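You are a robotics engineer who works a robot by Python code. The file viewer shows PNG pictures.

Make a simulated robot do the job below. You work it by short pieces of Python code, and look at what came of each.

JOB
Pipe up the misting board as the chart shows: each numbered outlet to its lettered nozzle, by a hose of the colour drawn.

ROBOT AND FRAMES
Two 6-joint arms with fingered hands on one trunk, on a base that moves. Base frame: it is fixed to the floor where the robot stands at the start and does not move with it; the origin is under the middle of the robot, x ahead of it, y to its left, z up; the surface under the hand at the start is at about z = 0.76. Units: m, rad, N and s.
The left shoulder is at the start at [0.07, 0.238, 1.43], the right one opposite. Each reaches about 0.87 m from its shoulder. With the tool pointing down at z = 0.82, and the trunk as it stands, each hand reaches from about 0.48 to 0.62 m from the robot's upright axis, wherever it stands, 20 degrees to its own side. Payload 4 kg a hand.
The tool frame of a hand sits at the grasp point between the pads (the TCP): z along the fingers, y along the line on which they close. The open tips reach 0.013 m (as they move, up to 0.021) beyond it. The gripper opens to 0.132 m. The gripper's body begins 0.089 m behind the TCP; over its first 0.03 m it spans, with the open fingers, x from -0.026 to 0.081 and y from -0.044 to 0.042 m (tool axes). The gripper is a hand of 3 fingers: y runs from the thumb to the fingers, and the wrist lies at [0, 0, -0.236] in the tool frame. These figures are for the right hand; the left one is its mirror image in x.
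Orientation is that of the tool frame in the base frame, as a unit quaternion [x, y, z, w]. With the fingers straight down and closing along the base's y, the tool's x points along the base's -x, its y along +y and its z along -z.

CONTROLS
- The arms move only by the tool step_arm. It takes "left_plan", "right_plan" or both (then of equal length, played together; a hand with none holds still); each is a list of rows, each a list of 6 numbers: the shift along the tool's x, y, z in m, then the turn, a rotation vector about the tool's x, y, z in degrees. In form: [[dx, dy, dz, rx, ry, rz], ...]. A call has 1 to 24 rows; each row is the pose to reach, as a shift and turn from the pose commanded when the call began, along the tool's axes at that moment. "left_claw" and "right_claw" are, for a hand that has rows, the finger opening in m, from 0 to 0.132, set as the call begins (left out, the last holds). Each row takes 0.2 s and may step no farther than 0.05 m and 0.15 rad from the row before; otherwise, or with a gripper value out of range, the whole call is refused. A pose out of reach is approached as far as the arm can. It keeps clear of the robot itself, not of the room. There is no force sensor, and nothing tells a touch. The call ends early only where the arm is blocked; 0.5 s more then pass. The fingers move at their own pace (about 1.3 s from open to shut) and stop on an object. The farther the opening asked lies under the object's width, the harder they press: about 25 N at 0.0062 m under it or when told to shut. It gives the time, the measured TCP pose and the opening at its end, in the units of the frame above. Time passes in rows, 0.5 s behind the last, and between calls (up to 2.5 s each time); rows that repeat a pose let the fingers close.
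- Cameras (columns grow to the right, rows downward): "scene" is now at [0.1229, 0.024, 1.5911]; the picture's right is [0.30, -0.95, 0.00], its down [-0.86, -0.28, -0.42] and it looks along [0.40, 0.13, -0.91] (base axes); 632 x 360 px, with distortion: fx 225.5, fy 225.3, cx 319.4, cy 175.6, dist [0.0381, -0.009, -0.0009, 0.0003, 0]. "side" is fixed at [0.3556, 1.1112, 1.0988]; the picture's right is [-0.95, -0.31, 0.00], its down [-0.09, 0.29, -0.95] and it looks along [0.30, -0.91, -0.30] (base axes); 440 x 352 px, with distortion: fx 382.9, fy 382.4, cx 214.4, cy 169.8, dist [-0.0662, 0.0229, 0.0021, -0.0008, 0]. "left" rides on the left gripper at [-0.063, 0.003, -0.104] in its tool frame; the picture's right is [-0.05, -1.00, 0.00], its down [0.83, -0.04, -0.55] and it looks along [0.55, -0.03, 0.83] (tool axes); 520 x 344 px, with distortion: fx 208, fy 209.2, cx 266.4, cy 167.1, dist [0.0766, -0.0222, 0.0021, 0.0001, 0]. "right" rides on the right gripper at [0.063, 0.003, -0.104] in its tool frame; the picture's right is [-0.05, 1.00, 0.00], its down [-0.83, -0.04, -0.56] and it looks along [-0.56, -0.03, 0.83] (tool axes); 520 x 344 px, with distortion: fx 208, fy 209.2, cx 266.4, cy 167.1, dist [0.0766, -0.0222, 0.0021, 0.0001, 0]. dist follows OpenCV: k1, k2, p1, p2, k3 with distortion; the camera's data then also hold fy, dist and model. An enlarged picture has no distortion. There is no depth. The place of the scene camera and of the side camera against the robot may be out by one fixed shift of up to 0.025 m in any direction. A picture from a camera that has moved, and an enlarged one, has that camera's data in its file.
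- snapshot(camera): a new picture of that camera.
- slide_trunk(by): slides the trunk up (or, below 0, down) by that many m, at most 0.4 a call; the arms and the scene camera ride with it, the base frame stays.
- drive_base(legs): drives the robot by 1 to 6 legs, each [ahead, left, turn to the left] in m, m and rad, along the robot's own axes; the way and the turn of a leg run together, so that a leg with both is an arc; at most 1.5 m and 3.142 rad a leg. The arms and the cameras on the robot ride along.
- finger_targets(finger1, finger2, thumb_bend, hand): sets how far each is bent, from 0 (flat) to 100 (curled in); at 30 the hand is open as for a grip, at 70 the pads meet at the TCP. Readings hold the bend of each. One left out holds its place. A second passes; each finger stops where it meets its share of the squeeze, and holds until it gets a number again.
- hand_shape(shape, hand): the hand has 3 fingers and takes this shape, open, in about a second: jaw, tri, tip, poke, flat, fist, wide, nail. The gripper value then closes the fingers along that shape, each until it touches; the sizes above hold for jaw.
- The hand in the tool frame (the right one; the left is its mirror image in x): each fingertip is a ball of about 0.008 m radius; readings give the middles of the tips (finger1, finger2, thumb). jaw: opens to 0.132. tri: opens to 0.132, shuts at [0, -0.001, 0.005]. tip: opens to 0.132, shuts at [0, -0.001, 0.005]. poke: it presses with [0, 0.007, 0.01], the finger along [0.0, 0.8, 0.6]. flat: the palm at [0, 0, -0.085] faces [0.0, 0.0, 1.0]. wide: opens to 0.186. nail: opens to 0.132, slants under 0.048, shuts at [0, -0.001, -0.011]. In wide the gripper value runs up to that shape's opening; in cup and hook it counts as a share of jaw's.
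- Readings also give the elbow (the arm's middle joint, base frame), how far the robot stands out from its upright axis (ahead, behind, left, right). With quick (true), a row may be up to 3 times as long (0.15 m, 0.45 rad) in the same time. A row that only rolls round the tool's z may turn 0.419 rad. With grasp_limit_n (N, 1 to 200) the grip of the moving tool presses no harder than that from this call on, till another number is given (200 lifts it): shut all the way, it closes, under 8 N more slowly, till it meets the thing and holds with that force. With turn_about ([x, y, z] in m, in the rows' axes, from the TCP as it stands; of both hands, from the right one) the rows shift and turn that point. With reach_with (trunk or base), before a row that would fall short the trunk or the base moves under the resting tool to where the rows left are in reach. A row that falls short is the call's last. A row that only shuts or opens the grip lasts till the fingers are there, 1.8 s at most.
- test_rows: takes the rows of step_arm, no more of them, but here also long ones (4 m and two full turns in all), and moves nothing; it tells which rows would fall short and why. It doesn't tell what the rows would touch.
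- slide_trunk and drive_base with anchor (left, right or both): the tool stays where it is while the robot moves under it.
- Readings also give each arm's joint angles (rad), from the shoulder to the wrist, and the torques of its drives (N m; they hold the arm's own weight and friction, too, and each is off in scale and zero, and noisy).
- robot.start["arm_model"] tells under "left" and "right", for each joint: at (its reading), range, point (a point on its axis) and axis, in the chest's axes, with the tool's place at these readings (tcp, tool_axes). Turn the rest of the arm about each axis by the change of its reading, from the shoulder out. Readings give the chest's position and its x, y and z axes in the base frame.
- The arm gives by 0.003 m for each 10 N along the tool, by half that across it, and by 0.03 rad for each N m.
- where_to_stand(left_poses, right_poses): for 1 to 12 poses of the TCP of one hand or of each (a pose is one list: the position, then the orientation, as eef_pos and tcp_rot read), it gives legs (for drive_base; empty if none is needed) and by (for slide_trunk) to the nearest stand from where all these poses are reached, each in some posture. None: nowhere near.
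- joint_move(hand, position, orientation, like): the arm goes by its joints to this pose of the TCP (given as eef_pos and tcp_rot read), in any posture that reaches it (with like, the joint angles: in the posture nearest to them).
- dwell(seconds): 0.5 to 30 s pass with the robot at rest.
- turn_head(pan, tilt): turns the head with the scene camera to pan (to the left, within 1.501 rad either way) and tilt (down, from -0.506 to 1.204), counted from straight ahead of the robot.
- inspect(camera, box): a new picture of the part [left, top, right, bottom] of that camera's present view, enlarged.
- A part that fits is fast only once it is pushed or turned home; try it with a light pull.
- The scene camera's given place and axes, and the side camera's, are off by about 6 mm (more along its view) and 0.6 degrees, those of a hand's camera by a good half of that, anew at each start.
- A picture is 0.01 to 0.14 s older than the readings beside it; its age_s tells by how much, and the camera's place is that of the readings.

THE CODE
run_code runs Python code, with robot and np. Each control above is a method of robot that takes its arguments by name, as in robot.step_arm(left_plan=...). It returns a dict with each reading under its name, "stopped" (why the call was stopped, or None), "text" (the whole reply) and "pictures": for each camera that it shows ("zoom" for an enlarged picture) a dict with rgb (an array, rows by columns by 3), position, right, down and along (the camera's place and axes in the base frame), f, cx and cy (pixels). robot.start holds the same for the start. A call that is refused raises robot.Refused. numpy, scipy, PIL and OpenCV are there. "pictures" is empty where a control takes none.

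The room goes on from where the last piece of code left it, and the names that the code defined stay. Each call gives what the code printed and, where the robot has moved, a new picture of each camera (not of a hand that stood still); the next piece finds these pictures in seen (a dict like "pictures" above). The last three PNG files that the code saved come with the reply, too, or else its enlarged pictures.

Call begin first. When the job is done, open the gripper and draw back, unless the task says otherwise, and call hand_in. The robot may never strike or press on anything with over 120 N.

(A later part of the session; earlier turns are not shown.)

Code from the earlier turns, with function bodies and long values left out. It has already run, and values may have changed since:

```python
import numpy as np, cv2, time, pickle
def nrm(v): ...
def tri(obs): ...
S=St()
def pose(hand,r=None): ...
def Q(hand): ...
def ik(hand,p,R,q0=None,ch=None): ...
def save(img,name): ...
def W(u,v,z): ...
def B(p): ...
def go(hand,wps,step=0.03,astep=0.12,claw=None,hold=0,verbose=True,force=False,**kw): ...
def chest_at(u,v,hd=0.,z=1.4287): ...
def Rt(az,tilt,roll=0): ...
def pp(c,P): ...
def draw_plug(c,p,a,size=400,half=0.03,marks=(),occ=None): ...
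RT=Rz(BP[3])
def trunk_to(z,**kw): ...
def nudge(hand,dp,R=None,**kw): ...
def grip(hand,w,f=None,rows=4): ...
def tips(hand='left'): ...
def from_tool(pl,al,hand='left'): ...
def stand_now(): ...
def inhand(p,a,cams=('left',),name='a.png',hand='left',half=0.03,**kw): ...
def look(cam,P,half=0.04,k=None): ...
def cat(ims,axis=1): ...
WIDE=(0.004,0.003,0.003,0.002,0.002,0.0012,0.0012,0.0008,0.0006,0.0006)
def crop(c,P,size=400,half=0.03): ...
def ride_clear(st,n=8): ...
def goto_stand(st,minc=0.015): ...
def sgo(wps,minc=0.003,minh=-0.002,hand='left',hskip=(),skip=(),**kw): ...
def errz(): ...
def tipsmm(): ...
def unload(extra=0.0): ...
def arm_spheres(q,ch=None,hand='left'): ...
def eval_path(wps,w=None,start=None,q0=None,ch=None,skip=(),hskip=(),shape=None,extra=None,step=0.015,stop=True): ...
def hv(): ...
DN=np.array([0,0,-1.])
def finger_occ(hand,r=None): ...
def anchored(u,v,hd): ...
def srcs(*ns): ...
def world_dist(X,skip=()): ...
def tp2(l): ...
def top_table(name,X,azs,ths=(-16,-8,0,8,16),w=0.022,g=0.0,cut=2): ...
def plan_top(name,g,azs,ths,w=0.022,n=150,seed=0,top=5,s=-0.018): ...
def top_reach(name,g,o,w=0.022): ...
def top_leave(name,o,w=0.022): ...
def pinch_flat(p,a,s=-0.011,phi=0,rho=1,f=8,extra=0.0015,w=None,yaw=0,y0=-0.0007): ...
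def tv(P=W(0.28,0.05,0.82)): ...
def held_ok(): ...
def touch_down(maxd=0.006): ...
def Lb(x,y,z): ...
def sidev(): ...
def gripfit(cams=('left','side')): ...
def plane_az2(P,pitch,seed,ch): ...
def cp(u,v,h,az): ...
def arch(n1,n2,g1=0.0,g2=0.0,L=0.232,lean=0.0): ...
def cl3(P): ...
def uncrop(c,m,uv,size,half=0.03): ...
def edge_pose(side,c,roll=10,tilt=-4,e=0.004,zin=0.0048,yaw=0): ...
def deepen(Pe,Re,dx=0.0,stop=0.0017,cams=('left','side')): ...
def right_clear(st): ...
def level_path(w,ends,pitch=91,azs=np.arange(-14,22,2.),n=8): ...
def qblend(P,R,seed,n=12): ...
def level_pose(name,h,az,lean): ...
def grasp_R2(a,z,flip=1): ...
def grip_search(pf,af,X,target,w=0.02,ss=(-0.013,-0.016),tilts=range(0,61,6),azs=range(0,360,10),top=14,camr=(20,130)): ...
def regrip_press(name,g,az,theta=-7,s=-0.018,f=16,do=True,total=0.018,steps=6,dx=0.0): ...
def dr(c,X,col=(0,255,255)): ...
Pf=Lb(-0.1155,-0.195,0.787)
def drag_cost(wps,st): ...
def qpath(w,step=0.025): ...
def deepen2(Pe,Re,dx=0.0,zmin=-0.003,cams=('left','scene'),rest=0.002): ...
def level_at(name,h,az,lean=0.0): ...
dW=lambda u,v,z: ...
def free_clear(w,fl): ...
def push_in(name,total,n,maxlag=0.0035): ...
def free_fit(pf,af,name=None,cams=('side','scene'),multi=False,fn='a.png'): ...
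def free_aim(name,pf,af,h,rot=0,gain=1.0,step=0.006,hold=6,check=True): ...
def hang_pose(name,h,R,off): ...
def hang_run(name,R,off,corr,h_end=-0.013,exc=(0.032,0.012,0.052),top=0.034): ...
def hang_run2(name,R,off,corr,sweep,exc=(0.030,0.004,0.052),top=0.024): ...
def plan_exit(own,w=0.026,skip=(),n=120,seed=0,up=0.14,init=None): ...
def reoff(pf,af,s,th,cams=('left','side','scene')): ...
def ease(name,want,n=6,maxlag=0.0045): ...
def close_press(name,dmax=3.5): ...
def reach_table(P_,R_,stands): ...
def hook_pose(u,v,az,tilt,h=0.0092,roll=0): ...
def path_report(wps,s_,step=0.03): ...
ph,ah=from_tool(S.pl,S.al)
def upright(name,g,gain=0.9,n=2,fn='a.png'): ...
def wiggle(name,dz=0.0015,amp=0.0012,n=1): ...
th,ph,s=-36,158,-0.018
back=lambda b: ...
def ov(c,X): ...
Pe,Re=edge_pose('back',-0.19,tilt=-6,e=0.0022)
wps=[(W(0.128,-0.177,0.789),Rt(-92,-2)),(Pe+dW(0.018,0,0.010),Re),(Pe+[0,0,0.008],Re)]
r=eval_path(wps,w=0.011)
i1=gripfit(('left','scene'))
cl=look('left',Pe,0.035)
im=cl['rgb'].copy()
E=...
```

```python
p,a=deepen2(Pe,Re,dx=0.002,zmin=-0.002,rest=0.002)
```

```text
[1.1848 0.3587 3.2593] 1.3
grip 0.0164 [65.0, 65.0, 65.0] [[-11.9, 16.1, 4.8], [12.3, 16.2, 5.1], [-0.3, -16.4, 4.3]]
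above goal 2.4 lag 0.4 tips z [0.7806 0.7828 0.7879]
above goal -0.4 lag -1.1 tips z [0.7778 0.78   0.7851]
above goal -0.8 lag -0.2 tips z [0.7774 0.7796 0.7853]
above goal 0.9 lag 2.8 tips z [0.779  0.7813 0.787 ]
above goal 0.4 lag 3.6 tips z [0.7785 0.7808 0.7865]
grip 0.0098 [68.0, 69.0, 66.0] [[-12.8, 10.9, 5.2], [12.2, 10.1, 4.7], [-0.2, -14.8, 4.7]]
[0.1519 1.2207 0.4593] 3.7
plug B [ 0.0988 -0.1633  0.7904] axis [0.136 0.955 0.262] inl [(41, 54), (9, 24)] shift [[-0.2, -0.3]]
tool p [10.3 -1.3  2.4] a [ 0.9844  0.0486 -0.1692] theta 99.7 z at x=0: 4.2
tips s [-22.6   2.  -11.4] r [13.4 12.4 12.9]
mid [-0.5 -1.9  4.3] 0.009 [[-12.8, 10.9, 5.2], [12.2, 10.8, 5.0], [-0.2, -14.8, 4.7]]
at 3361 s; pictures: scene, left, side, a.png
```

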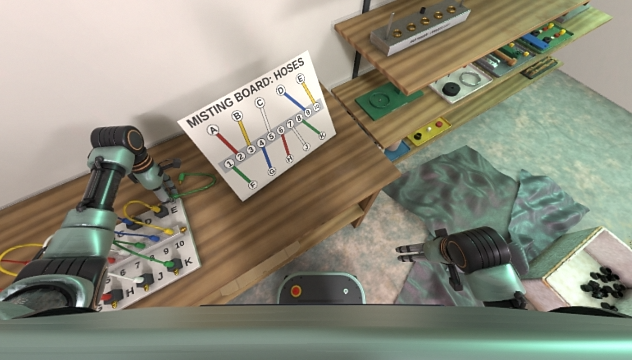

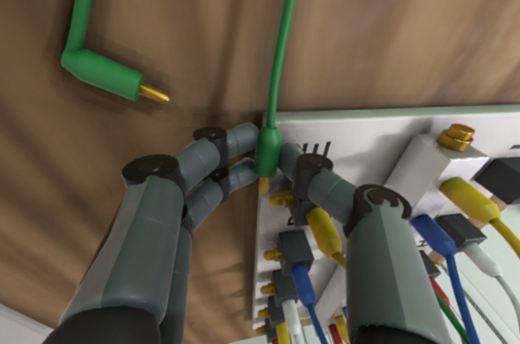

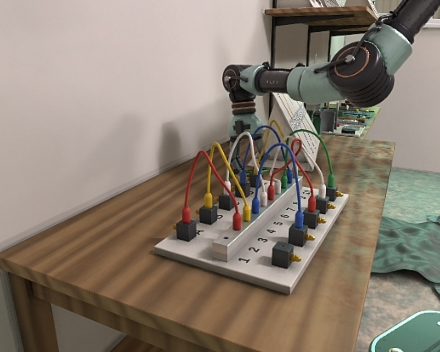

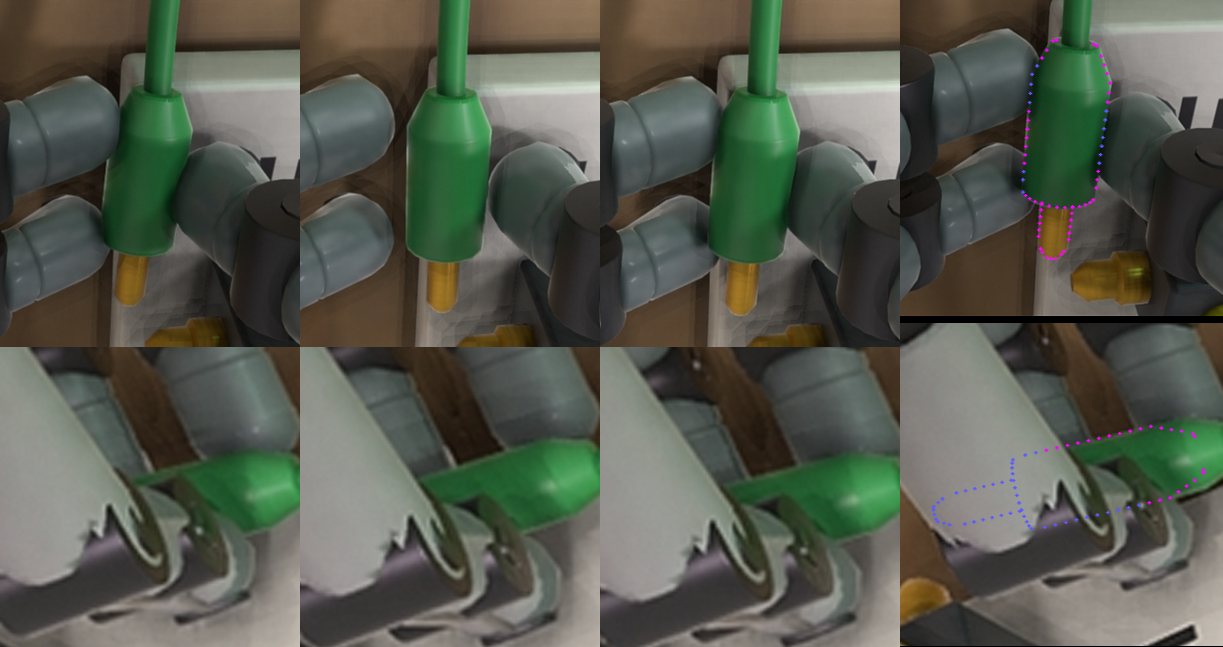

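```python
for lean in (0,0.03,0.06):
  for az in (-35,-45,-55):
    P_,R_=level_at('F',-0.009,az,lean); st=(-0.62,0.04,-16,1.39); ch=chest_at(*st)
    q,e,m=ik('left',P_,R_,[-0.4,0.35,0,1.7,-0.4,0.5,2.2],ch); A=arm_spheres(q,ch)
    print(lean,az,'pitch %.1f'%np.degrees(np.arccos(-R_[2,2])),clearance(P_,R_,sp=hand_spheres(0.011),skip=('F',)),np.round(q,2),round(e,4),'arm',round((world_dist(B(A[:,:3]))-A[:,3]).min(),3))
```

```text
0 -35 pitch 99.7 (np.float64(-0.005324672982832113), 59) [ 0.18  0.18  0.    0.19 -0.32  1.44  1.91] 0.0034 arm 0.013
0 -45 pitch 99.7 (np.float64(-0.02428156775859959), 57) [ 0.2   0.24  0.    0.19 -0.49  1.47  2.02] 0.0115 arm 0.002
0 -55 pitch 99.7 (np.float64(-0.034444705793051714), 57) [ 0.23  0.29  0.    0.19 -0.64  1.5   2.11] 0.0217 arm 0.004
0.03 -35 pitch 98.0 (np.float64(-0.005067367445207194), 16) [ 0.11  0.19  0.    0.33 -0.32  1.36  1.94] 0.0 arm 0.013
0.03 -45 pitch 98.0 (np.float64(-0.019238552216879368), 57) [ 0.2   0.24  0.    0.19 -0.5   1.46  2.02] 0.0072 arm 0.001
0.03 -55 pitch 98.0 (np.float64(-0.027881972291367855), 57) [ 0.24  0.29  0.    0.19 -0.66  1.49  2.11] 0.0175 arm 0.005
0.06 -35 pitch 96.3 (np.float64(-0.005149613932454944), 16) [ 0.02  0.19  0.    0.51 -0.32  1.24  1.97] 0.0 arm 0.016
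0.06 -45 pitch 96.3 (np.float64(-0.013718039690872007), 57) [ 0.21  0.24  0.    0.19 -0.51  1.44  2.02] 0.0029 arm 0.001
0.06 -55 pitch 96.3 (np.float64(-0.021177622881307943), 57) [ 0.24  0.29  0.    0.19 -0.67  1.48  2.11] 0.0133 arm 0.006
at 3361 s; pictures: none, as the robot has not moved
```

```python
Pe2,Re2=edge_pose('back',-0.19,tilt=-20,e=0.0022)
print(B(Pe2),clearance(Pe2+[0,0,0.003],Re2,sp=hand_spheres(0.0165)))
r=eval_path([(Pe2+[0,0,0.004],Re2)],w=0.0165); print(r['c'],r['hc'],r['qc'],np.round(r['q'],2))
go('left',(S.cmd['left'][0]+(Pe+[0,0,0.0015]-pose('left')[0]),Re),step=0.002,hold=3,verbose=False); print((pose('left')[0]-Pe)@RT*1000,round(errz()*1000,1))
v=lambda: cat([hv(),crop(look('scene',Pe,0.025),Pe,300,0.025)],0); hs=[v()]
grip('left',0.0165,rows=5); hs.append(v())
off=S.cmd['left'][0]-pose('left')[0]
go('left',(Pe2+[0,0,0.003]+off*[1,1,0],Re2),step=0.002,astep=0.04,hold=3,verbose=False); print((pose('left')[0]-Pe2)@RT*1000,round(errz()*1000,1))
hs.append(v())
S.al=nrm(np.array([1.,0,0.05])); S.pl=np.array([0,-0.0015,0.006])+S.al*0.011
p,a=from_tool(S.pl,S.al); p,a=inhand(p,a,cams=('left','scene'),rngs=WIDE,name=None); print('mid',np.round((S.pl-S.al*0.011)*1000,1))
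save(cat([cat(hs),cat([draw_plug(c_,p,a,323,occ=finger_occ('left')) for c_ in S.fc],0)]),'a.png')
```

```text
[ 0.096  -0.1766  0.7867] (np.float64(-0.0006171600290710497), 57)
-0.0006171600290710497 0.029353273717648416 0 [ 0.25  0.44  0.    1.32  0.16 -1.88  0.33]
[-0.1726 -0.0382  1.8593] -0.5
grip 0.0158 [65.0, 65.0, 65.0] [[-12.1, 16.3, 5.8], [11.9, 15.6, 5.0], [0.5, -16.7, 4.5]]
[1.8635 0.2653 3.1185] 0.1
plug B [ 0.0959 -0.1628  0.7853] axis [0.058 0.968 0.244] inl [(55, 68), (2, 29)] shift [[-0.0, 0.0]]
tool p [11.  -1.7  9.1] a [ 0.9945 -0.0235  0.102 ] theta 84.1 z at x=0: 8.0
tips s [-23.8   0.  -10.6] r [17.5 17.8 15.7]
mid [ 0.1 -1.4  8. ]
at 3367 s; pictures: scene, left, side, a.png
```

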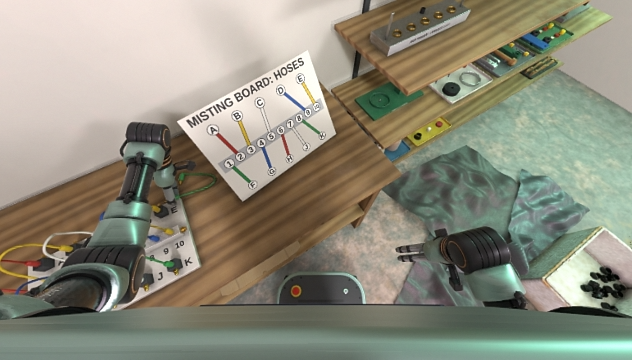

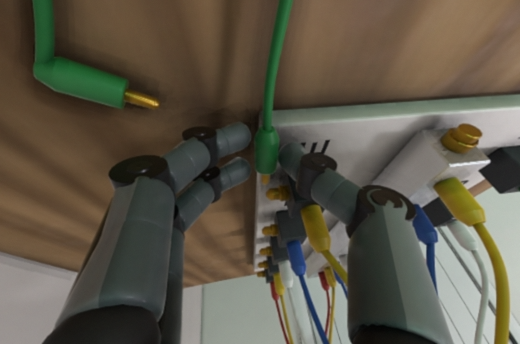

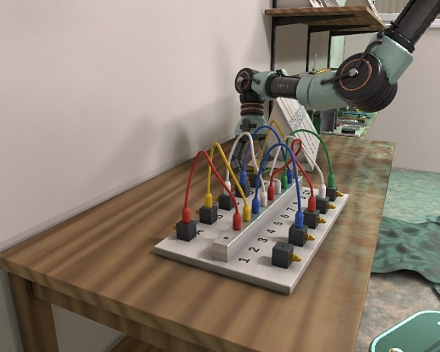

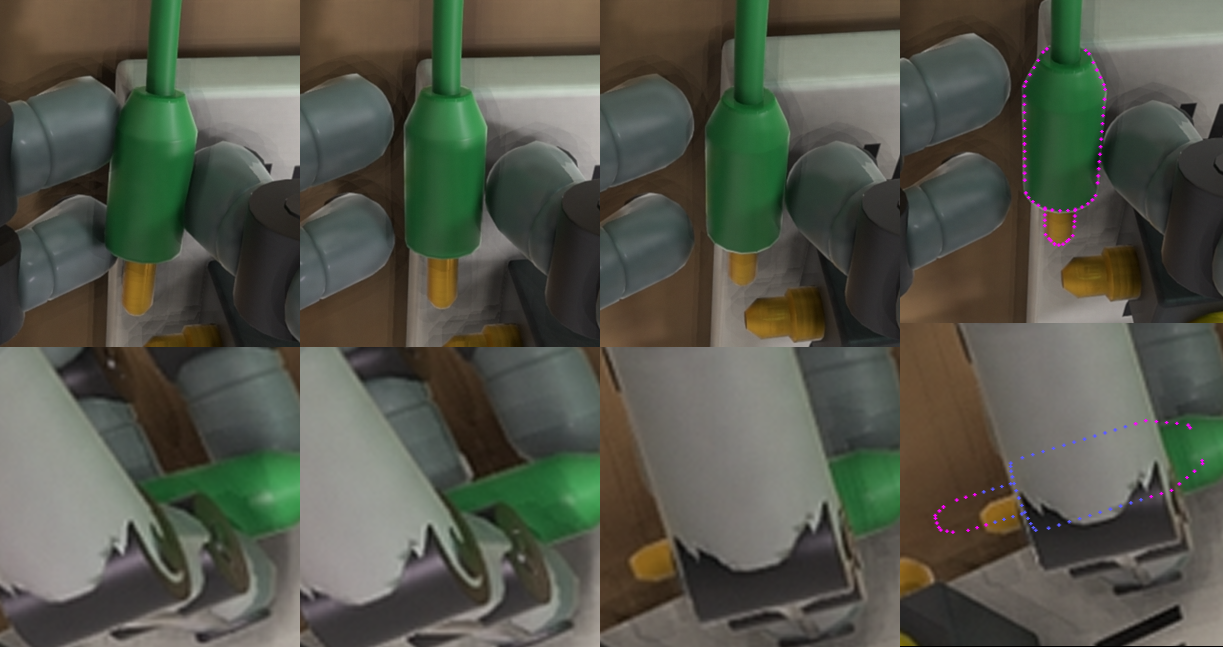

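```python
pm,Rm=pose('left'); sp=hand_spheres(0.0165); Xs=pm+sp[:,:3]@Rm.T; print(B(Xs[57]),sp[57]); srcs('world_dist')
P=Xs[57]+dW(0,-0.05,0)
save(cat([look('scene',P,0.12)['rgb'],look('side',P,0.12)['rgb'],seen['right']['rgb'] if 'right' in seen else np.zeros((10,10,3),np.uint8)]),'a.png')
```

```text
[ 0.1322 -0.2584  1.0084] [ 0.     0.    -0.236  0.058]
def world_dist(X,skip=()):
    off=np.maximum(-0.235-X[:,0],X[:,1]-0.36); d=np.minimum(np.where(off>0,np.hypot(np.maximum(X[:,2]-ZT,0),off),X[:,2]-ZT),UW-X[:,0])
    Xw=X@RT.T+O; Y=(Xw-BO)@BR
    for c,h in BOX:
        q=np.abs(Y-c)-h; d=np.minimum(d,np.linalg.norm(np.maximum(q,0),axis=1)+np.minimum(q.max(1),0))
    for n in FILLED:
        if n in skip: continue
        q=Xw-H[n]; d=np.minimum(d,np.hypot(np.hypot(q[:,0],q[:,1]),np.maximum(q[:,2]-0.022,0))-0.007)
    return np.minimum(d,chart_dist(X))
at 3367 s; pictures: a.png
```

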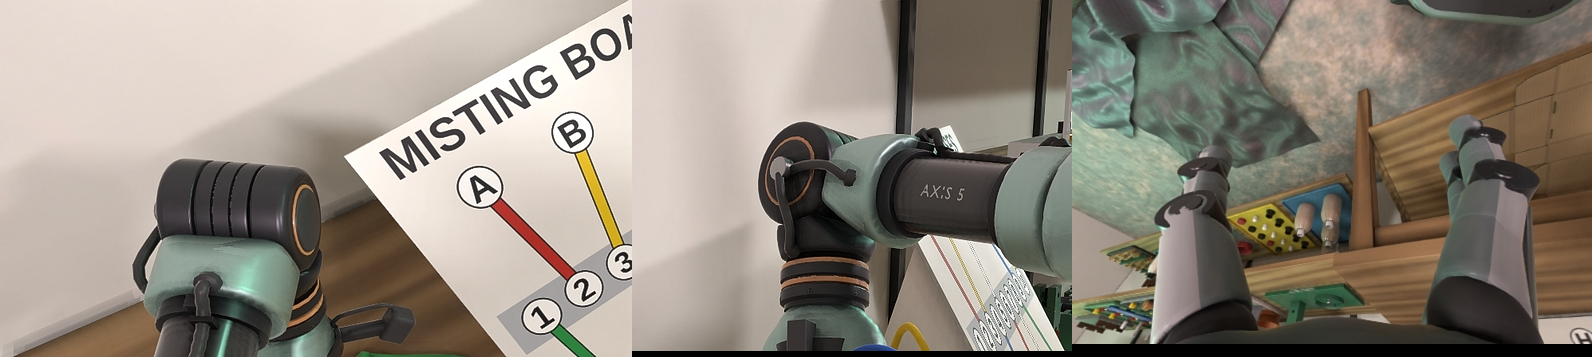

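```python
hs=[]
nudge('left',dW(-0.001,0,0)+Re2[:,0]*[1,1,0]*0.001,step=0.002,hold=1,verbose=False)
for k in range(6):
    dz=pose('left')[0][2]-Pe2[2]; print('above goal',round(dz*1000,1),'lag',round(errz()*1000,1),'tips z',B(tips('left'))[:,2])
    if dz<-0.001 or errz()>0.003: break
    nudge('left',[0,0,-0.0013],step=0.0015,hold=2,verbose=False)
hs.append(hv()); grip('left',0,f=8,rows=7); hs.append(hv()); print((pose('left')[0]-Pe2)@RT*1000,round(errz()*1000,1))
unload(); nudge('left',np.array([0,0,0.005])+Re2[:,1]*[1,1,0]*0.003,step=0.003,hold=1,verbose=False)
S.al=nrm(np.array([1.,0,0.08])); S.pl=np.array([0,-0.0015,0.0045])+S.al*0.011
p,a=from_tool(S.pl,S.al); p,a=inhand(p,a,cams=('left',),rngs=WIDE,name=None); print('mid',np.round((S.pl-S.al*0.011)*1000,1),S.r['left_width'],tipsmm())
save(cat(hs+[draw_plug(c_,p,a,347,occ=finger_occ('left')) for c_ in S.fc]),'a.png')
```

```text
above goal 1.4 lag -1.6 tips z [0.7759 0.7848 0.7869]
above goal 1.8 lag 0.1 tips z [0.7763 0.7853 0.7873]
above goal 1.4 lag 1.0 tips z [0.7759 0.7848 0.7869]
above goal 1.0 lag 1.9 tips z [0.7755 0.7844 0.7866]
above goal 1.1 lag 3.3 tips z [0.7755 0.7845 0.7867]
grip 0.0113 [68.0, 68.0, 66.0] [[-12.4, 11.0, 4.4], [11.9, 11.4, 5.3], [0.0, -15.8, 3.9]]
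[-2.04    0.7154  1.7185] 3.9
plug B [ 0.097  -0.1633  0.7922] axis [0.084 0.966 0.245] inl [(44, 53)] shift []
tool p [11.  -1.1  5.5] a [0.9952 0.0019 0.0975] theta 84.4 z at x=0: 4.4
tips s [-23.    1.4 -11.1] r [13.7 12.8 13.3]
mid [ 0.  -1.1  4.4] 0.0108 [[-12.2, 12.3, 6.0], [12.4, 11.7, 5.0], [0.0, -14.4, 3.7]]
at 3374 s; pictures: scene, left, side, a.png
```

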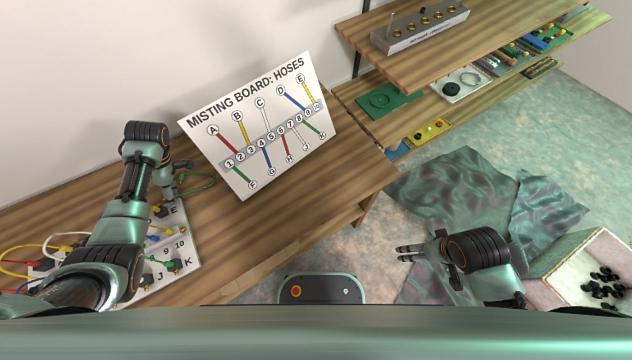

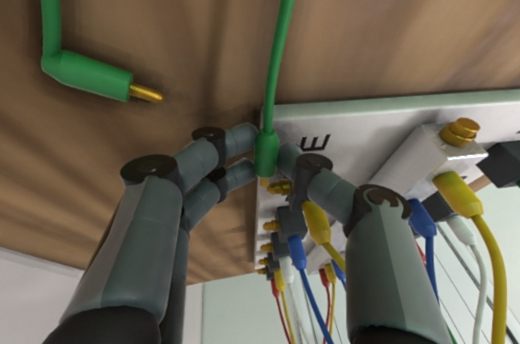

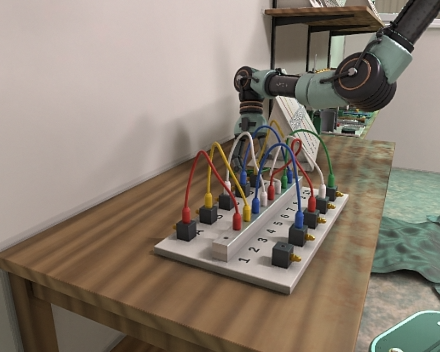

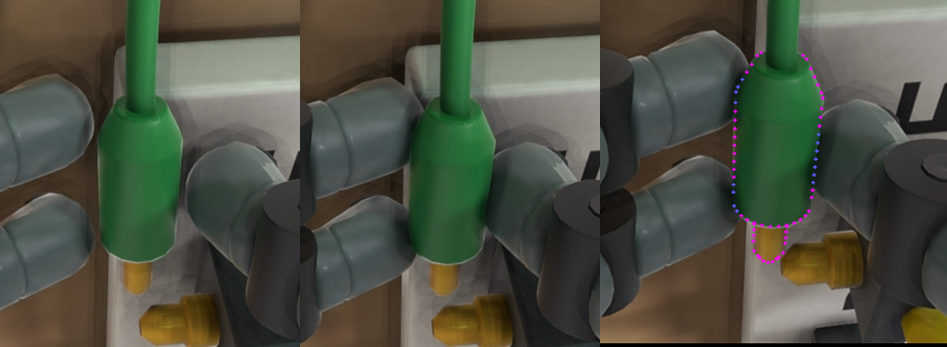

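```python
wps=[(pose('left')[0]+dW(0.002,-0.003,0.008),Rt(-91,-10)),(W(0.087,-0.205,0.803),Rt(-85,0))]
r=eval_path(wps,w=0.011); print(r['c'],r['hc'],r['qc'],np.round(r['q'],2))
go('left',wps,step=0.008,astep=0.07,hold=1)
P_,R_=S.cmd['left']
for s_ in [(-0.503,-0.363,-32,1.305),(-0.53,-0.48,-32,1.305),(-0.53,-0.48,-32,1.27),(-0.53,-0.48,-18,1.27),(-0.53,-0.48,-3,1.27),(-0.53,-0.48,-32,1.24),(-0.53,-0.48,-18,1.24),(-0.53,-0.48,-3,1.24)]:
    print(reach_table(P_,R_,[s_])[0])
save(gripfit(('left',)),'a.png')
```

```text
0.008069804244464584 0.02943439781044763 0 [ 0.01  0.65  0.    1.61  0.65 -1.61  0.67]
left B [ 0.0872 -0.2051  0.8029] err mm [ 0.2 -0.1 -0.1] deg [0.16 0.02 0.09] w 0.0108 q [-0.    0.66  0.    1.63  0.66 -1.61  0.68]
(0.0, (-0.503, -0.363, -32, 1.305), array([-0.01,  0.68,  0.  ,  1.62,  0.68, -1.59,  0.67]), np.float64(0.07), np.float64(0.059), np.float64(0.164))
(0.0, (-0.53, -0.48, -32, 1.305), array([-0.14,  0.97,  0.  ,  1.44,  0.99, -1.35,  0.53]), np.float64(0.07), np.float64(0.077), np.float64(0.191))
(0.0, (-0.53, -0.48, -32, 1.27), array([-0.2 ,  1.09,  0.  ,  1.53,  1.1 , -1.35,  0.61]), np.float64(0.07), np.float64(0.075), np.float64(0.185))
(0.0, (-0.53, -0.48, -18, 1.27), array([ 0.32,  0.54,  0.  ,  1.36,  0.52, -1.71,  0.29]), np.float64(0.07), np.float64(0.065), np.float64(0.115))
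(0.0, (-0.53, -0.48, -3, 1.27), array([ 0.63,  0.14,  0.  ,  1.05,  0.11, -1.68,  0.07]), np.float64(0.07), np.float64(0.073), np.float64(0.049))
(np.float64(0.31), (-0.53, -0.48, -32, 1.24), array([-0.27,  1.23,  0.  ,  1.59,  1.22, -1.31,  0.67]), np.float64(0.07), np.float64(0.076), np.float64(0.184))
(0.0, (-0.53, -0.48, -18, 1.24), array([ 0.33,  0.58,  0.  ,  1.43,  0.56, -1.78,  0.32]), np.float64(0.07), np.float64(0.057), np.float64(0.115))
(0.0, (-0.53, -0.48, -3, 1.24), array([ 0.64,  0.15,  0.  ,  1.13,  0.12, -1.77,  0.08]), np.float64(0.07), np.float64(0.069), np.float64(0.049))
t 3376.0 w 0.0108 mid [-0.3 -1.   3.9] a [0.996 0.    0.086] [(47, 51)]
at 3377 s; pictures: scene, left, side, a.png
```

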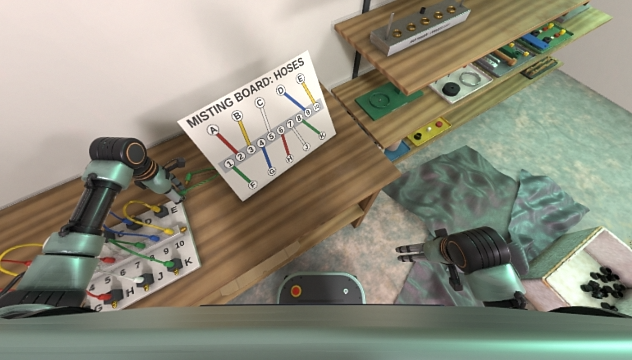

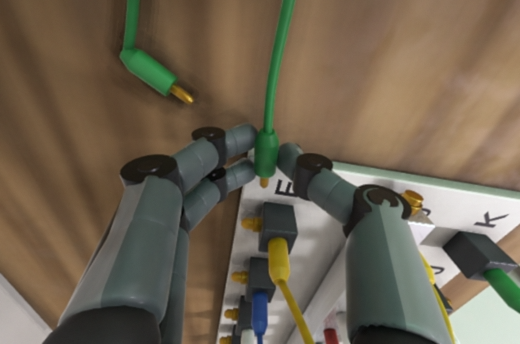

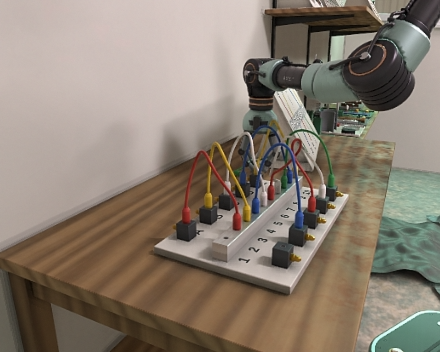

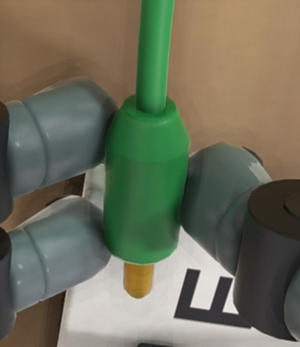

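```python
anchored(-0.532,-0.48,-3)
trunk_to(1.24,anchor='left')
print(stand_now(),B(pose('left')[0]),np.round(Q('left'),2))
path=level_path([(W(0.06,-0.225,0.85),Rt(-70,15)),(W(0.035,-0.235,0.91),Rt(-35,40))],[W(0.04,-0.24,0.965),W(0.04,-0.225,0.965)],azs=np.arange(-14,10,1.))
r=eval_path(path,w=0.011); print(r['c'],r['hc'],r['qc'],np.round(r['q'],2))
for p_,R_ in path: print(np.round(B(p_),3),'z',np.round(R_[:,2]@RT,2),'y',np.round(R_[:,1]@RT,2))
save(gripfit(('left',)),'a.png')
```

```text
None [-0.528 -0.474 -3.35   1.304] [ 0.0881 -0.2066  0.8021] [ 0.64  0.12  0.    0.94  0.09 -1.58  0.07]
chest z 1.2404
(np.float64(-0.528255996258486), np.float64(-0.47378134438084263), np.float64(-3.3504584747002166), np.float64(1.2404)) [ 0.0867 -0.2062  0.8026] [ 0.64  0.14  0.    1.14  0.1  -1.78  0.09]
mid q [ 0.11  0.56  0.    1.98  0.83 -1.36  1.28] end az -11.0 [-0.32  0.4   0.    2.04 -0.02 -0.11  1.97] [ 0.04  -0.225  0.965]
0.023215067408696877 -0.004389648987407882 0.7051189299679674 [-0.32  0.4   0.    2.04 -0.02 -0.11  1.97]
[ 0.06  -0.225  0.85 ] z [ 0.09 -0.24 -0.97] y [0.94 0.34 0.  ]
[ 0.035 -0.235  0.91 ] z [ 0.53 -0.37 -0.77] y [0.57 0.82 0.  ]
[ 0.052 -0.227  0.906] z [ 0.64 -0.32 -0.7 ] y [0.46 0.89 0.02]
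[ 0.065 -0.218  0.907] z [ 0.74 -0.26 -0.62] y [0.36 0.93 0.04]
[ 0.073 -0.211  0.911] z [ 0.82 -0.21 -0.53] y [0.28 0.96 0.04]
[ 0.076 -0.206  0.918] z [ 0.89 -0.17 -0.43] y [0.21 0.98 0.04]
[ 0.074 -0.204  0.928] z [ 0.94 -0.15 -0.32] y [0.17 0.99 0.03]
[ 0.068 -0.206  0.94 ] z [ 0.97 -0.14 -0.2 ] y [0.15 0.99 0.02]
[ 0.056 -0.213  0.953] z [ 0.98 -0.16 -0.09] y [0.16 0.99 0.01]
[ 0.04  -0.225  0.965] z [ 0.98 -0.19  0.02] y [0.19 0.98 0.  ]
t 3386.2 w 0.0106 mid [ 0.5 -1.   5. ] a [0.995 0.018 0.101] [(44, 48)]
at 3386 s; pictures: scene, right, side, a.png
```

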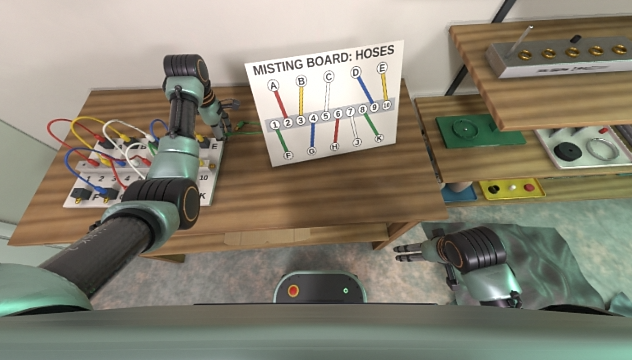

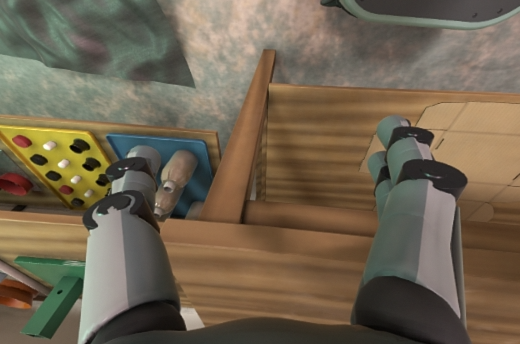

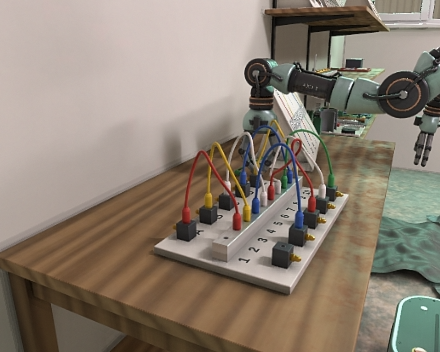

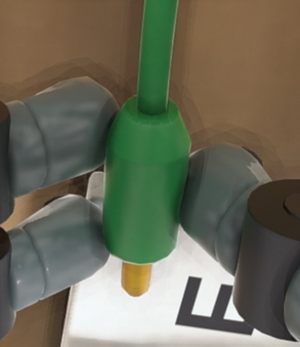

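```python
trunk_to(1.285,anchor='left')
path=level_path([(W(0.075,-0.235,0.87),Rt(-70,15)),(W(0.05,-0.255,0.96),Rt(-35,40))],[W(0.04,-0.255,1.01),W(0.04,-0.245,1.01)],azs=np.arange(-18,10,1.))
r=eval_path(path,w=0.011); print(r['c'],r['hc'],r['qc'],np.round(r['q'],2))
for p_,R_ in path: print(np.round(B(p_),3),'z',np.round(R_[:,2]@RT,2),'y',np.round(R_[:,1]@RT,2))
for k in('10','9','8'): X=B(HOSES[k]); print(k,np.round(X.min(0),3),np.round(X.max(0),3))
```

```text
chest z 1.2839
mid q [ 0.19  0.43  0.    1.95  0.74 -1.44  1.25] end az -6.0 [-0.3   0.14  0.    2.07  0.02 -0.18  1.69] [ 0.04  -0.255  1.01 ]
0.024537543969238525 0.03058681172307114 0.3381715901584327 [-0.3   0.14  0.    2.07  0.02 -0.18  1.69]
[ 0.075 -0.235  0.87 ] z [ 0.09 -0.24 -0.97] y [0.94 0.34 0.  ]
[ 0.05  -0.255  0.96 ] z [ 0.53 -0.37 -0.77] y [0.57 0.82 0.  ]
[ 0.064 -0.257  0.955] z [ 0.63 -0.34 -0.7 ] y [0.49 0.87 0.02]
[ 0.073 -0.256  0.954] z [ 0.73 -0.3  -0.62] y [0.4  0.92 0.03]
[ 0.079 -0.255  0.956] z [ 0.81 -0.26 -0.53] y [0.32 0.95 0.03]
[ 0.08  -0.253  0.962] z [ 0.88 -0.22 -0.43] y [0.25 0.97 0.03]
[ 0.077 -0.251  0.97 ] z [ 0.93 -0.18 -0.32] y [0.19 0.98 0.02]
[ 0.069 -0.25   0.982] z [ 0.97 -0.14 -0.21] y [0.15 0.99 0.01]
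[ 0.056 -0.251  0.995] z [ 0.99 -0.12 -0.1 ] y [0.12 0.99 0.01]
[ 0.04  -0.255  1.01 ] z [ 0.99 -0.1   0.02] y [0.1  0.99 0.  ]
10 [-0.022 -0.15   0.834] [ 0.067 -0.122  0.937]
9 [-0.02  -0.113  0.834] [ 0.07  -0.06   0.934]
8 [-0.109 -0.127  0.834] [-0.019 -0.072  0.931]
at 3388 s; pictures: scene, right, side
```

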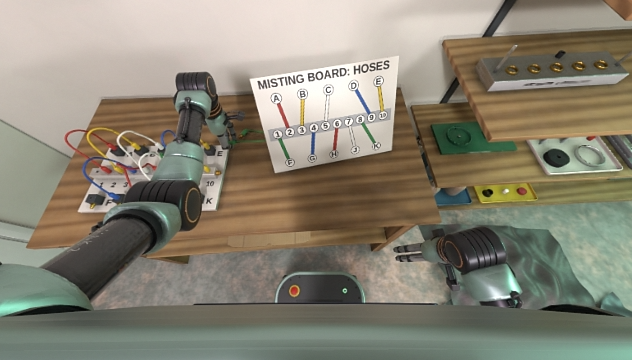

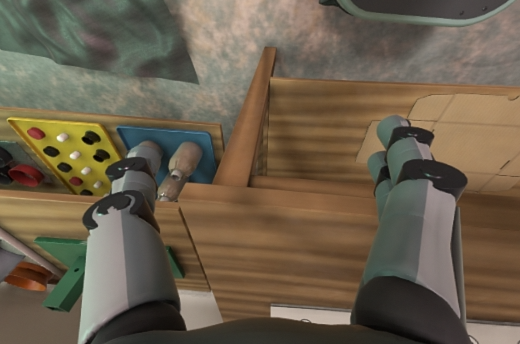

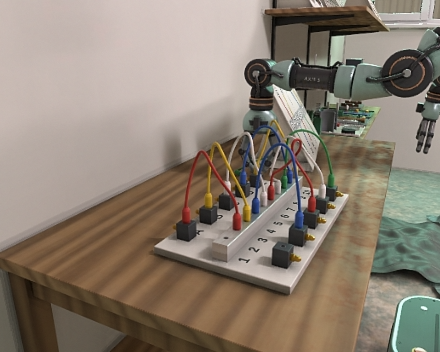

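```python
go('left',path[:2],step=0.02,astep=0.1,hold=1)
P=pose('left')[0]+[0,0,-0.04]
save(cat([gripfit(('left',)),look('scene',P,0.12)['rgb'],look('side',P,0.12)['rgb']]),'a.png')
```

```text
left B [ 0.0512 -0.2557  0.9597] err mm [ 1.2 -0.7 -0.3] deg [-0.03 -0.2   0.23] w 0.0105 q [ 0.18  0.44  0.    1.96  0.74 -1.44  1.25]
t 3390.7 w 0.0105 mid [-0.5 -0.8  3.7] a [0.997 0.01  0.08 ] [(40, 51)]
at 3392 s; pictures: scene, left, side, a.png
```

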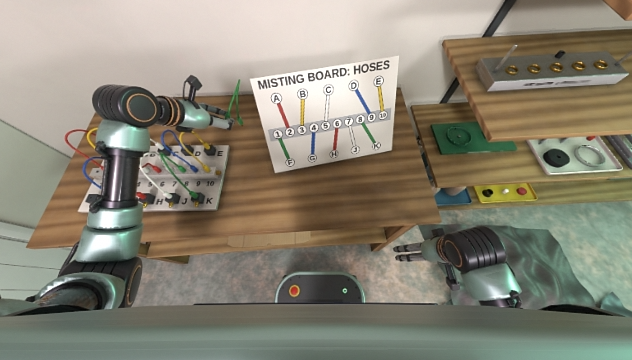

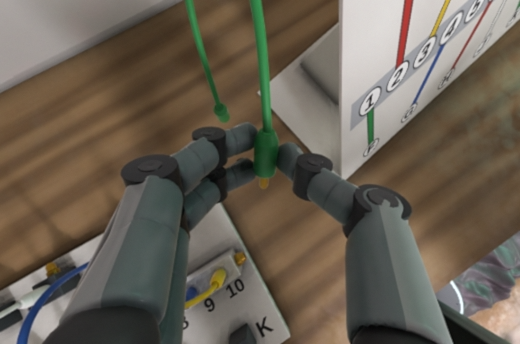

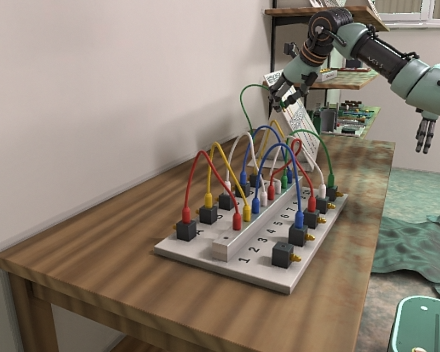

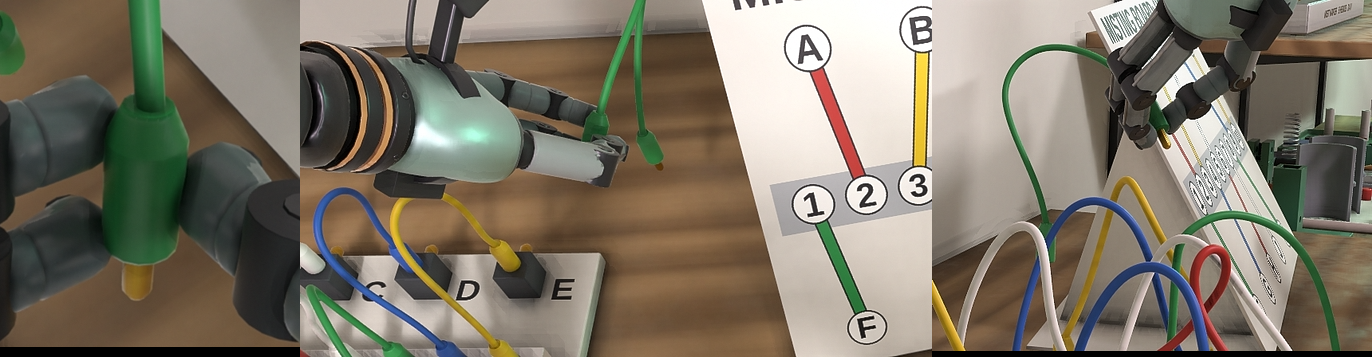

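```python
go('left',path[2:],step=0.02,astep=0.1,hold=2)
P=pose('left')[0]+[0,0,0.0]
i0=gripfit(('left','side')); cs_=look('side',P,0.12); cc_=look('scene',P,0.12)
save(cat([i0,cc_['rgb'],cs_['rgb']]),'a.png')
```

```text
left B [ 0.0402 -0.2544  1.0121] err mm [0.2 0.6 2.1] deg [ 0.29 -0.22 -0.13] w 0.0106 q [-0.3   0.14  0.    2.08  0.02 -0.18  1.69]
t 3396.2 w 0.0106 mid [-1.4 -0.8  1.5] a [0.988 0.005 0.152] [(45, 57), (4, 8)]
at 3398 s; pictures: scene, left, side, a.png
```

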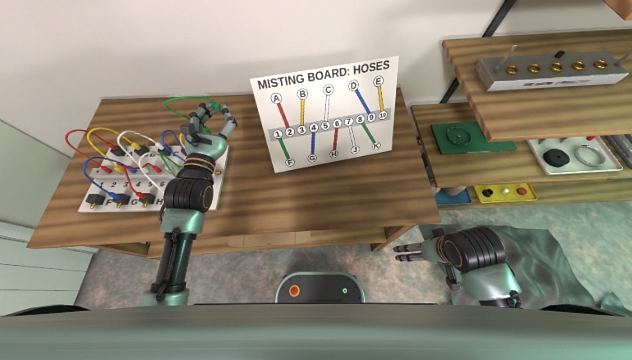

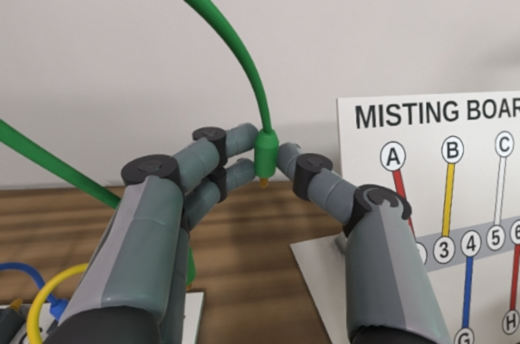

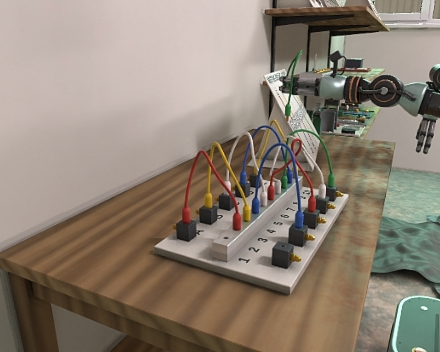

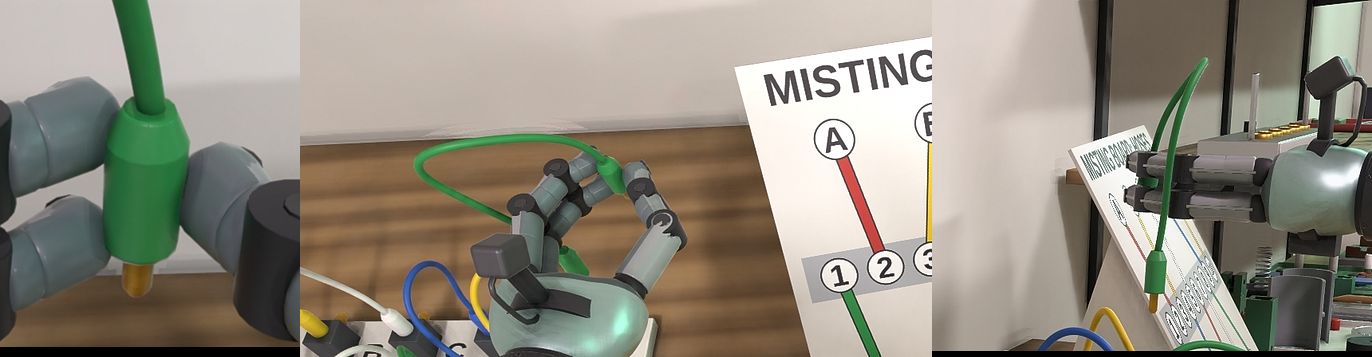

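```python
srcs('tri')
Pf=tri([cs_,cc_],[(223,250),(265,248)]); print(Pf)
Pa=tri([cs_,cc_],[(272,60),(135,145)]); print(Pa)
ph,ah=from_tool(S.pl,S.al); print(B(ph),ah@RT)
```

```text
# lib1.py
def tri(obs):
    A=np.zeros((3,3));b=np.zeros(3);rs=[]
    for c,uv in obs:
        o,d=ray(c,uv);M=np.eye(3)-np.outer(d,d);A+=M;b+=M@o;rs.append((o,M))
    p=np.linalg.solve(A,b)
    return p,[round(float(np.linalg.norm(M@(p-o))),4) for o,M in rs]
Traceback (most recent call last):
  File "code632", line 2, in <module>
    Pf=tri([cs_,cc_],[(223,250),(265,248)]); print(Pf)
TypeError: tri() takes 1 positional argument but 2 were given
at 3398 s; pictures: none, as the robot has not moved
```

```python
Pf,e=tri([(cs_,(223,250)),(cc_,(265,248))]); print(B(Pf),e)
Pa,e=tri([(cs_,(272,60)),(cc_,(125,150))]); print(B(Pa),e)
ph,ah=from_tool(S.pl,S.al); print(B(ph),ah@RT); d=(Pf-ph)@RT; print(d,np.degrees(np.arctan2(d[1],d[0])))
pf=Pf+[0,0,-0.028]; pf,af=free_fit(pf,DN,cams=('side','scene'),multi=True)
```

```text
[ 0.0192 -0.2068  0.9681] [0.0002, 0.0002]
[-0.0104 -0.1884  1.09  ] [0.0, 0.0]
[ 0.0458 -0.2561  1.0012] [ 0.1182 -0.0054 -0.993 ]
[-0.0266  0.0493 -0.0331] 118.35023310578113
t 3396.2 free tip [ 0.0183 -0.2049  0.9263] axis [ 0.021 -0.008 -1.   ] free-held [-27.8  51.3 -60.9] [(72, 72), (21, 23)]
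at 3398 s; pictures: a.png
```

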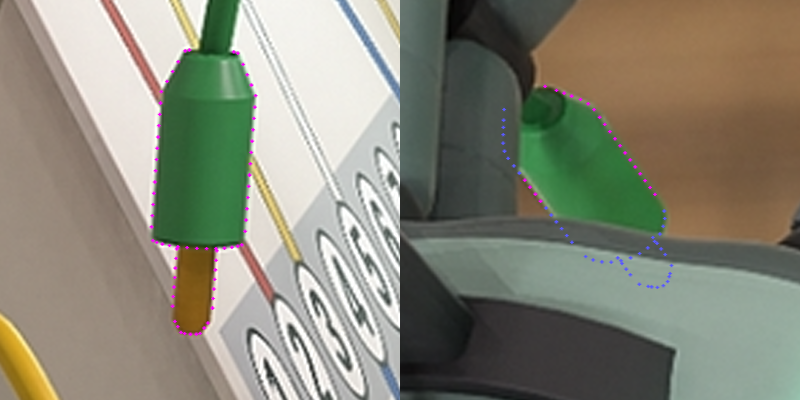

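```python
print(ride_clear((-0.60,-0.045,0,1.39)))
goto_stand((-0.60,-0.045,0,1.39))
print(B(pose('left')[0]))
S.al=nrm(np.array([1.,0.005,0.105])); S.pl=np.array([0,-0.001,0.0042])+S.al*0.011
for st in [(-0.62,0.04,-16,1.39),(-0.60,0.04,-16,1.36),(-0.60,0.06,-22,1.36),(-0.58,0.04,-16,1.33)]:
  ch=chest_at(*st)
  for az in (-35,-45,-55,-65):
    o_=[]
    for h in (-0.009,0.06):
        P_,R_=level_at('F',h,az,0.03)
        q,e,m=ik('left',P_,R_,[-0.4,0.35,0,1.7,-0.4,0.5,2.2],ch); A=arm_spheres(q,ch)
        o_.append((round(clearance(P_,R_,sp=hand_spheres(0.011),skip=('F',))[0],4),np.round(q,2),round(e,4),round((world_dist(B(A[:,:3]))-A[:,3]).min(),3)))
    print(st,az,o_)
```

```text
[np.float64(0.08630526722878722), np.float64(0.14088375447562468)]
chest z 1.3901
base B [-0.6001 -0.0607] hd 0.37
[-0.0459  0.1976  1.1177]
(-0.62, 0.04, -16, 1.39) -35 [(np.float64(-0.0041), array([-0.25,  0.24,  0.  ,  1.09, -0.46,  0.72,  2.13]), 0.0, np.float64(0.061)), (np.float64(0.0649), array([-0.41,  0.31,  0.  ,  1.48, -0.5 ,  0.5 ,  2.29]), 0.0, np.float64(0.124))]
(-0.62, 0.04, -16, 1.39) -45 [(np.float64(-0.0041), array([-0.18,  0.3 ,  0.  ,  0.99, -0.63,  0.87,  2.28]), 0.0, np.float64(0.05)), (np.float64(0.0649), array([-0.35,  0.39,  0.  ,  1.39, -0.66,  0.67,  2.46]), 0.0, np.float64(0.118))]
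(-0.62, 0.04, -16, 1.39) -55 [(np.float64(-0.0041), array([-0.06,  0.35,  0.  ,  0.83, -0.78,  1.07,  2.36]), 0.0, np.float64(0.047)), (np.float64(0.0649), array([-0.26,  0.44,  0.  ,  1.28, -0.78,  0.86,  2.57]), 0.0, np.float64(0.116))]
(-0.62, 0.04, -16, 1.39) -65 [(np.float64(-0.0041), array([ 0.11,  0.37,  0.  ,  0.58, -0.93,  1.29,  2.35]), 0.0, np.float64(0.052)), (np.float64(0.0649), array([-0.15,  0.47,  0.  ,  1.13, -0.89,  1.08,  2.62]), 0.0, np.float64(0.118))]
(-0.6, 0.04, -16, 1.36) -35 [(np.float64(-0.0041), array([-0.38,  0.26,  0.  ,  1.32, -0.45,  0.62,  2.17]), 0.0, np.float64(0.061)), (np.float64(0.0649), array([-0.52,  0.35,  0.  ,  1.65, -0.47,  0.42,  2.29]), 0.0, np.float64(0.124))]
(-0.6, 0.04, -16, 1.36) -45 [(np.float64(-0.0041), array([-0.32,  0.34,  0.  ,  1.23, -0.62,  0.77,  2.34]), 0.0, np.float64(0.05)), (np.float64(0.0649), array([-0.47,  0.44,  0.  ,  1.57, -0.62,  0.58,  2.48]), 0.0, np.float64(0.118))]
(-0.6, 0.04, -16, 1.36) -55 [(np.float64(-0.0041), array([-0.23,  0.39,  0.  ,  1.11, -0.76,  0.95,  2.44]), 0.0, np.float64(0.047)), (np.float64(0.0649), array([-0.39,  0.5 ,  0.  ,  1.47, -0.73,  0.77,  2.6 ]), 0.0, np.float64(0.116))]
(-0.6, 0.04, -16, 1.36) -65 [(np.float64(-0.0041), array([-0.11,  0.42,  0.  ,  0.96, -0.89,  1.16,  2.49]), 0.0, np.float64(0.052)), (np.float64(0.0649), array([-0.28,  0.53,  0.  ,  1.35, -0.84,  0.99,  2.67]), 0.0, np.float64(0.118))]
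(-0.6, 0.06, -22, 1.36) -35 [(np.float64(-0.0041), array([-0.46,  0.28,  0.  ,  1.36, -0.23,  0.6 ,  2.  ]), 0.0, np.float64(0.061)), (np.float64(0.0649), array([-0.6 ,  0.37,  0.  ,  1.69, -0.12,  0.4 ,  1.99]), 0.0, np.float64(0.124))]
(-0.6, 0.06, -22, 1.36) -45 [(np.float64(-0.0041), array([-0.41,  0.36,  0.  ,  1.28, -0.43,  0.72,  2.21]), 0.0, np.float64(0.05)), (np.float64(0.0649), array([-0.57,  0.48,  0.  ,  1.62, -0.35,  0.53,  2.26]), 0.0, np.float64(0.118))]
(-0.6, 0.06, -22, 1.36) -55 [(np.float64(-0.0041), array([-0.34,  0.42,  0.  ,  1.18, -0.59,  0.89,  2.35]), 0.0, np.float64(0.047)), (np.float64(0.0649), array([-0.5 ,  0.55,  0.  ,  1.53, -0.51,  0.69,  2.44]), 0.0, np.float64(0.116))]
(-0.6, 0.06, -22, 1.36) -65 [(np.float64(-0.0041), array([-0.23,  0.46,  0.  ,  1.04, -0.74,  1.08,  2.43]), 0.0, np.float64(0.052)), (np.float64(0.0649), array([-0.41,  0.59,  0.  ,  1.41, -0.65,  0.89,  2.56]), 0.0, np.float64(0.118))]
(-0.58, 0.04, -16, 1.33) -35 [(np.float64(-0.0041), array([-0.5 ,  0.29,  0.  ,  1.5 , -0.43,  0.54,  2.18]), 0.0, np.float64(0.061)), (np.float64(0.0649), array([-0.62,  0.39,  0.  ,  1.81, -0.39,  0.35,  2.25]), 0.0, np.float64(0.124))]
(-0.58, 0.04, -16, 1.33) -45 [(np.float64(-0.0041), array([-0.45,  0.37,  0.  ,  1.43, -0.6 ,  0.68,  2.37]), 0.0, np.float64(0.05)), (np.float64(0.0649), array([-0.58,  0.5 ,  0.  ,  1.74, -0.54,  0.5 ,  2.46]), 0.0, np.float64(0.118))]
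(-0.58, 0.04, -16, 1.33) -55 [(np.float64(-0.0041), array([-0.37,  0.43,  0.  ,  1.33, -0.73,  0.86,  2.49]), 0.0, np.float64(0.047)), (np.float64(0.0649), array([-0.51,  0.58,  0.  ,  1.64, -0.66,  0.68,  2.6 ]), 0.0, np.float64(0.116))]
(-0.58, 0.04, -16, 1.33) -65 [(np.float64(-0.0041), array([-0.26,  0.47,  0.  ,  1.21, -0.84,  1.06,  2.56]), 0.0, np.float64(0.052)), (np.float64(0.0649), array([-0.41,  0.61,  0.  ,  1.53, -0.76,  0.89,  2.69]), 0.0, np.float64(0.118))]
at 3404 s; pictures: scene, right, left, side
```

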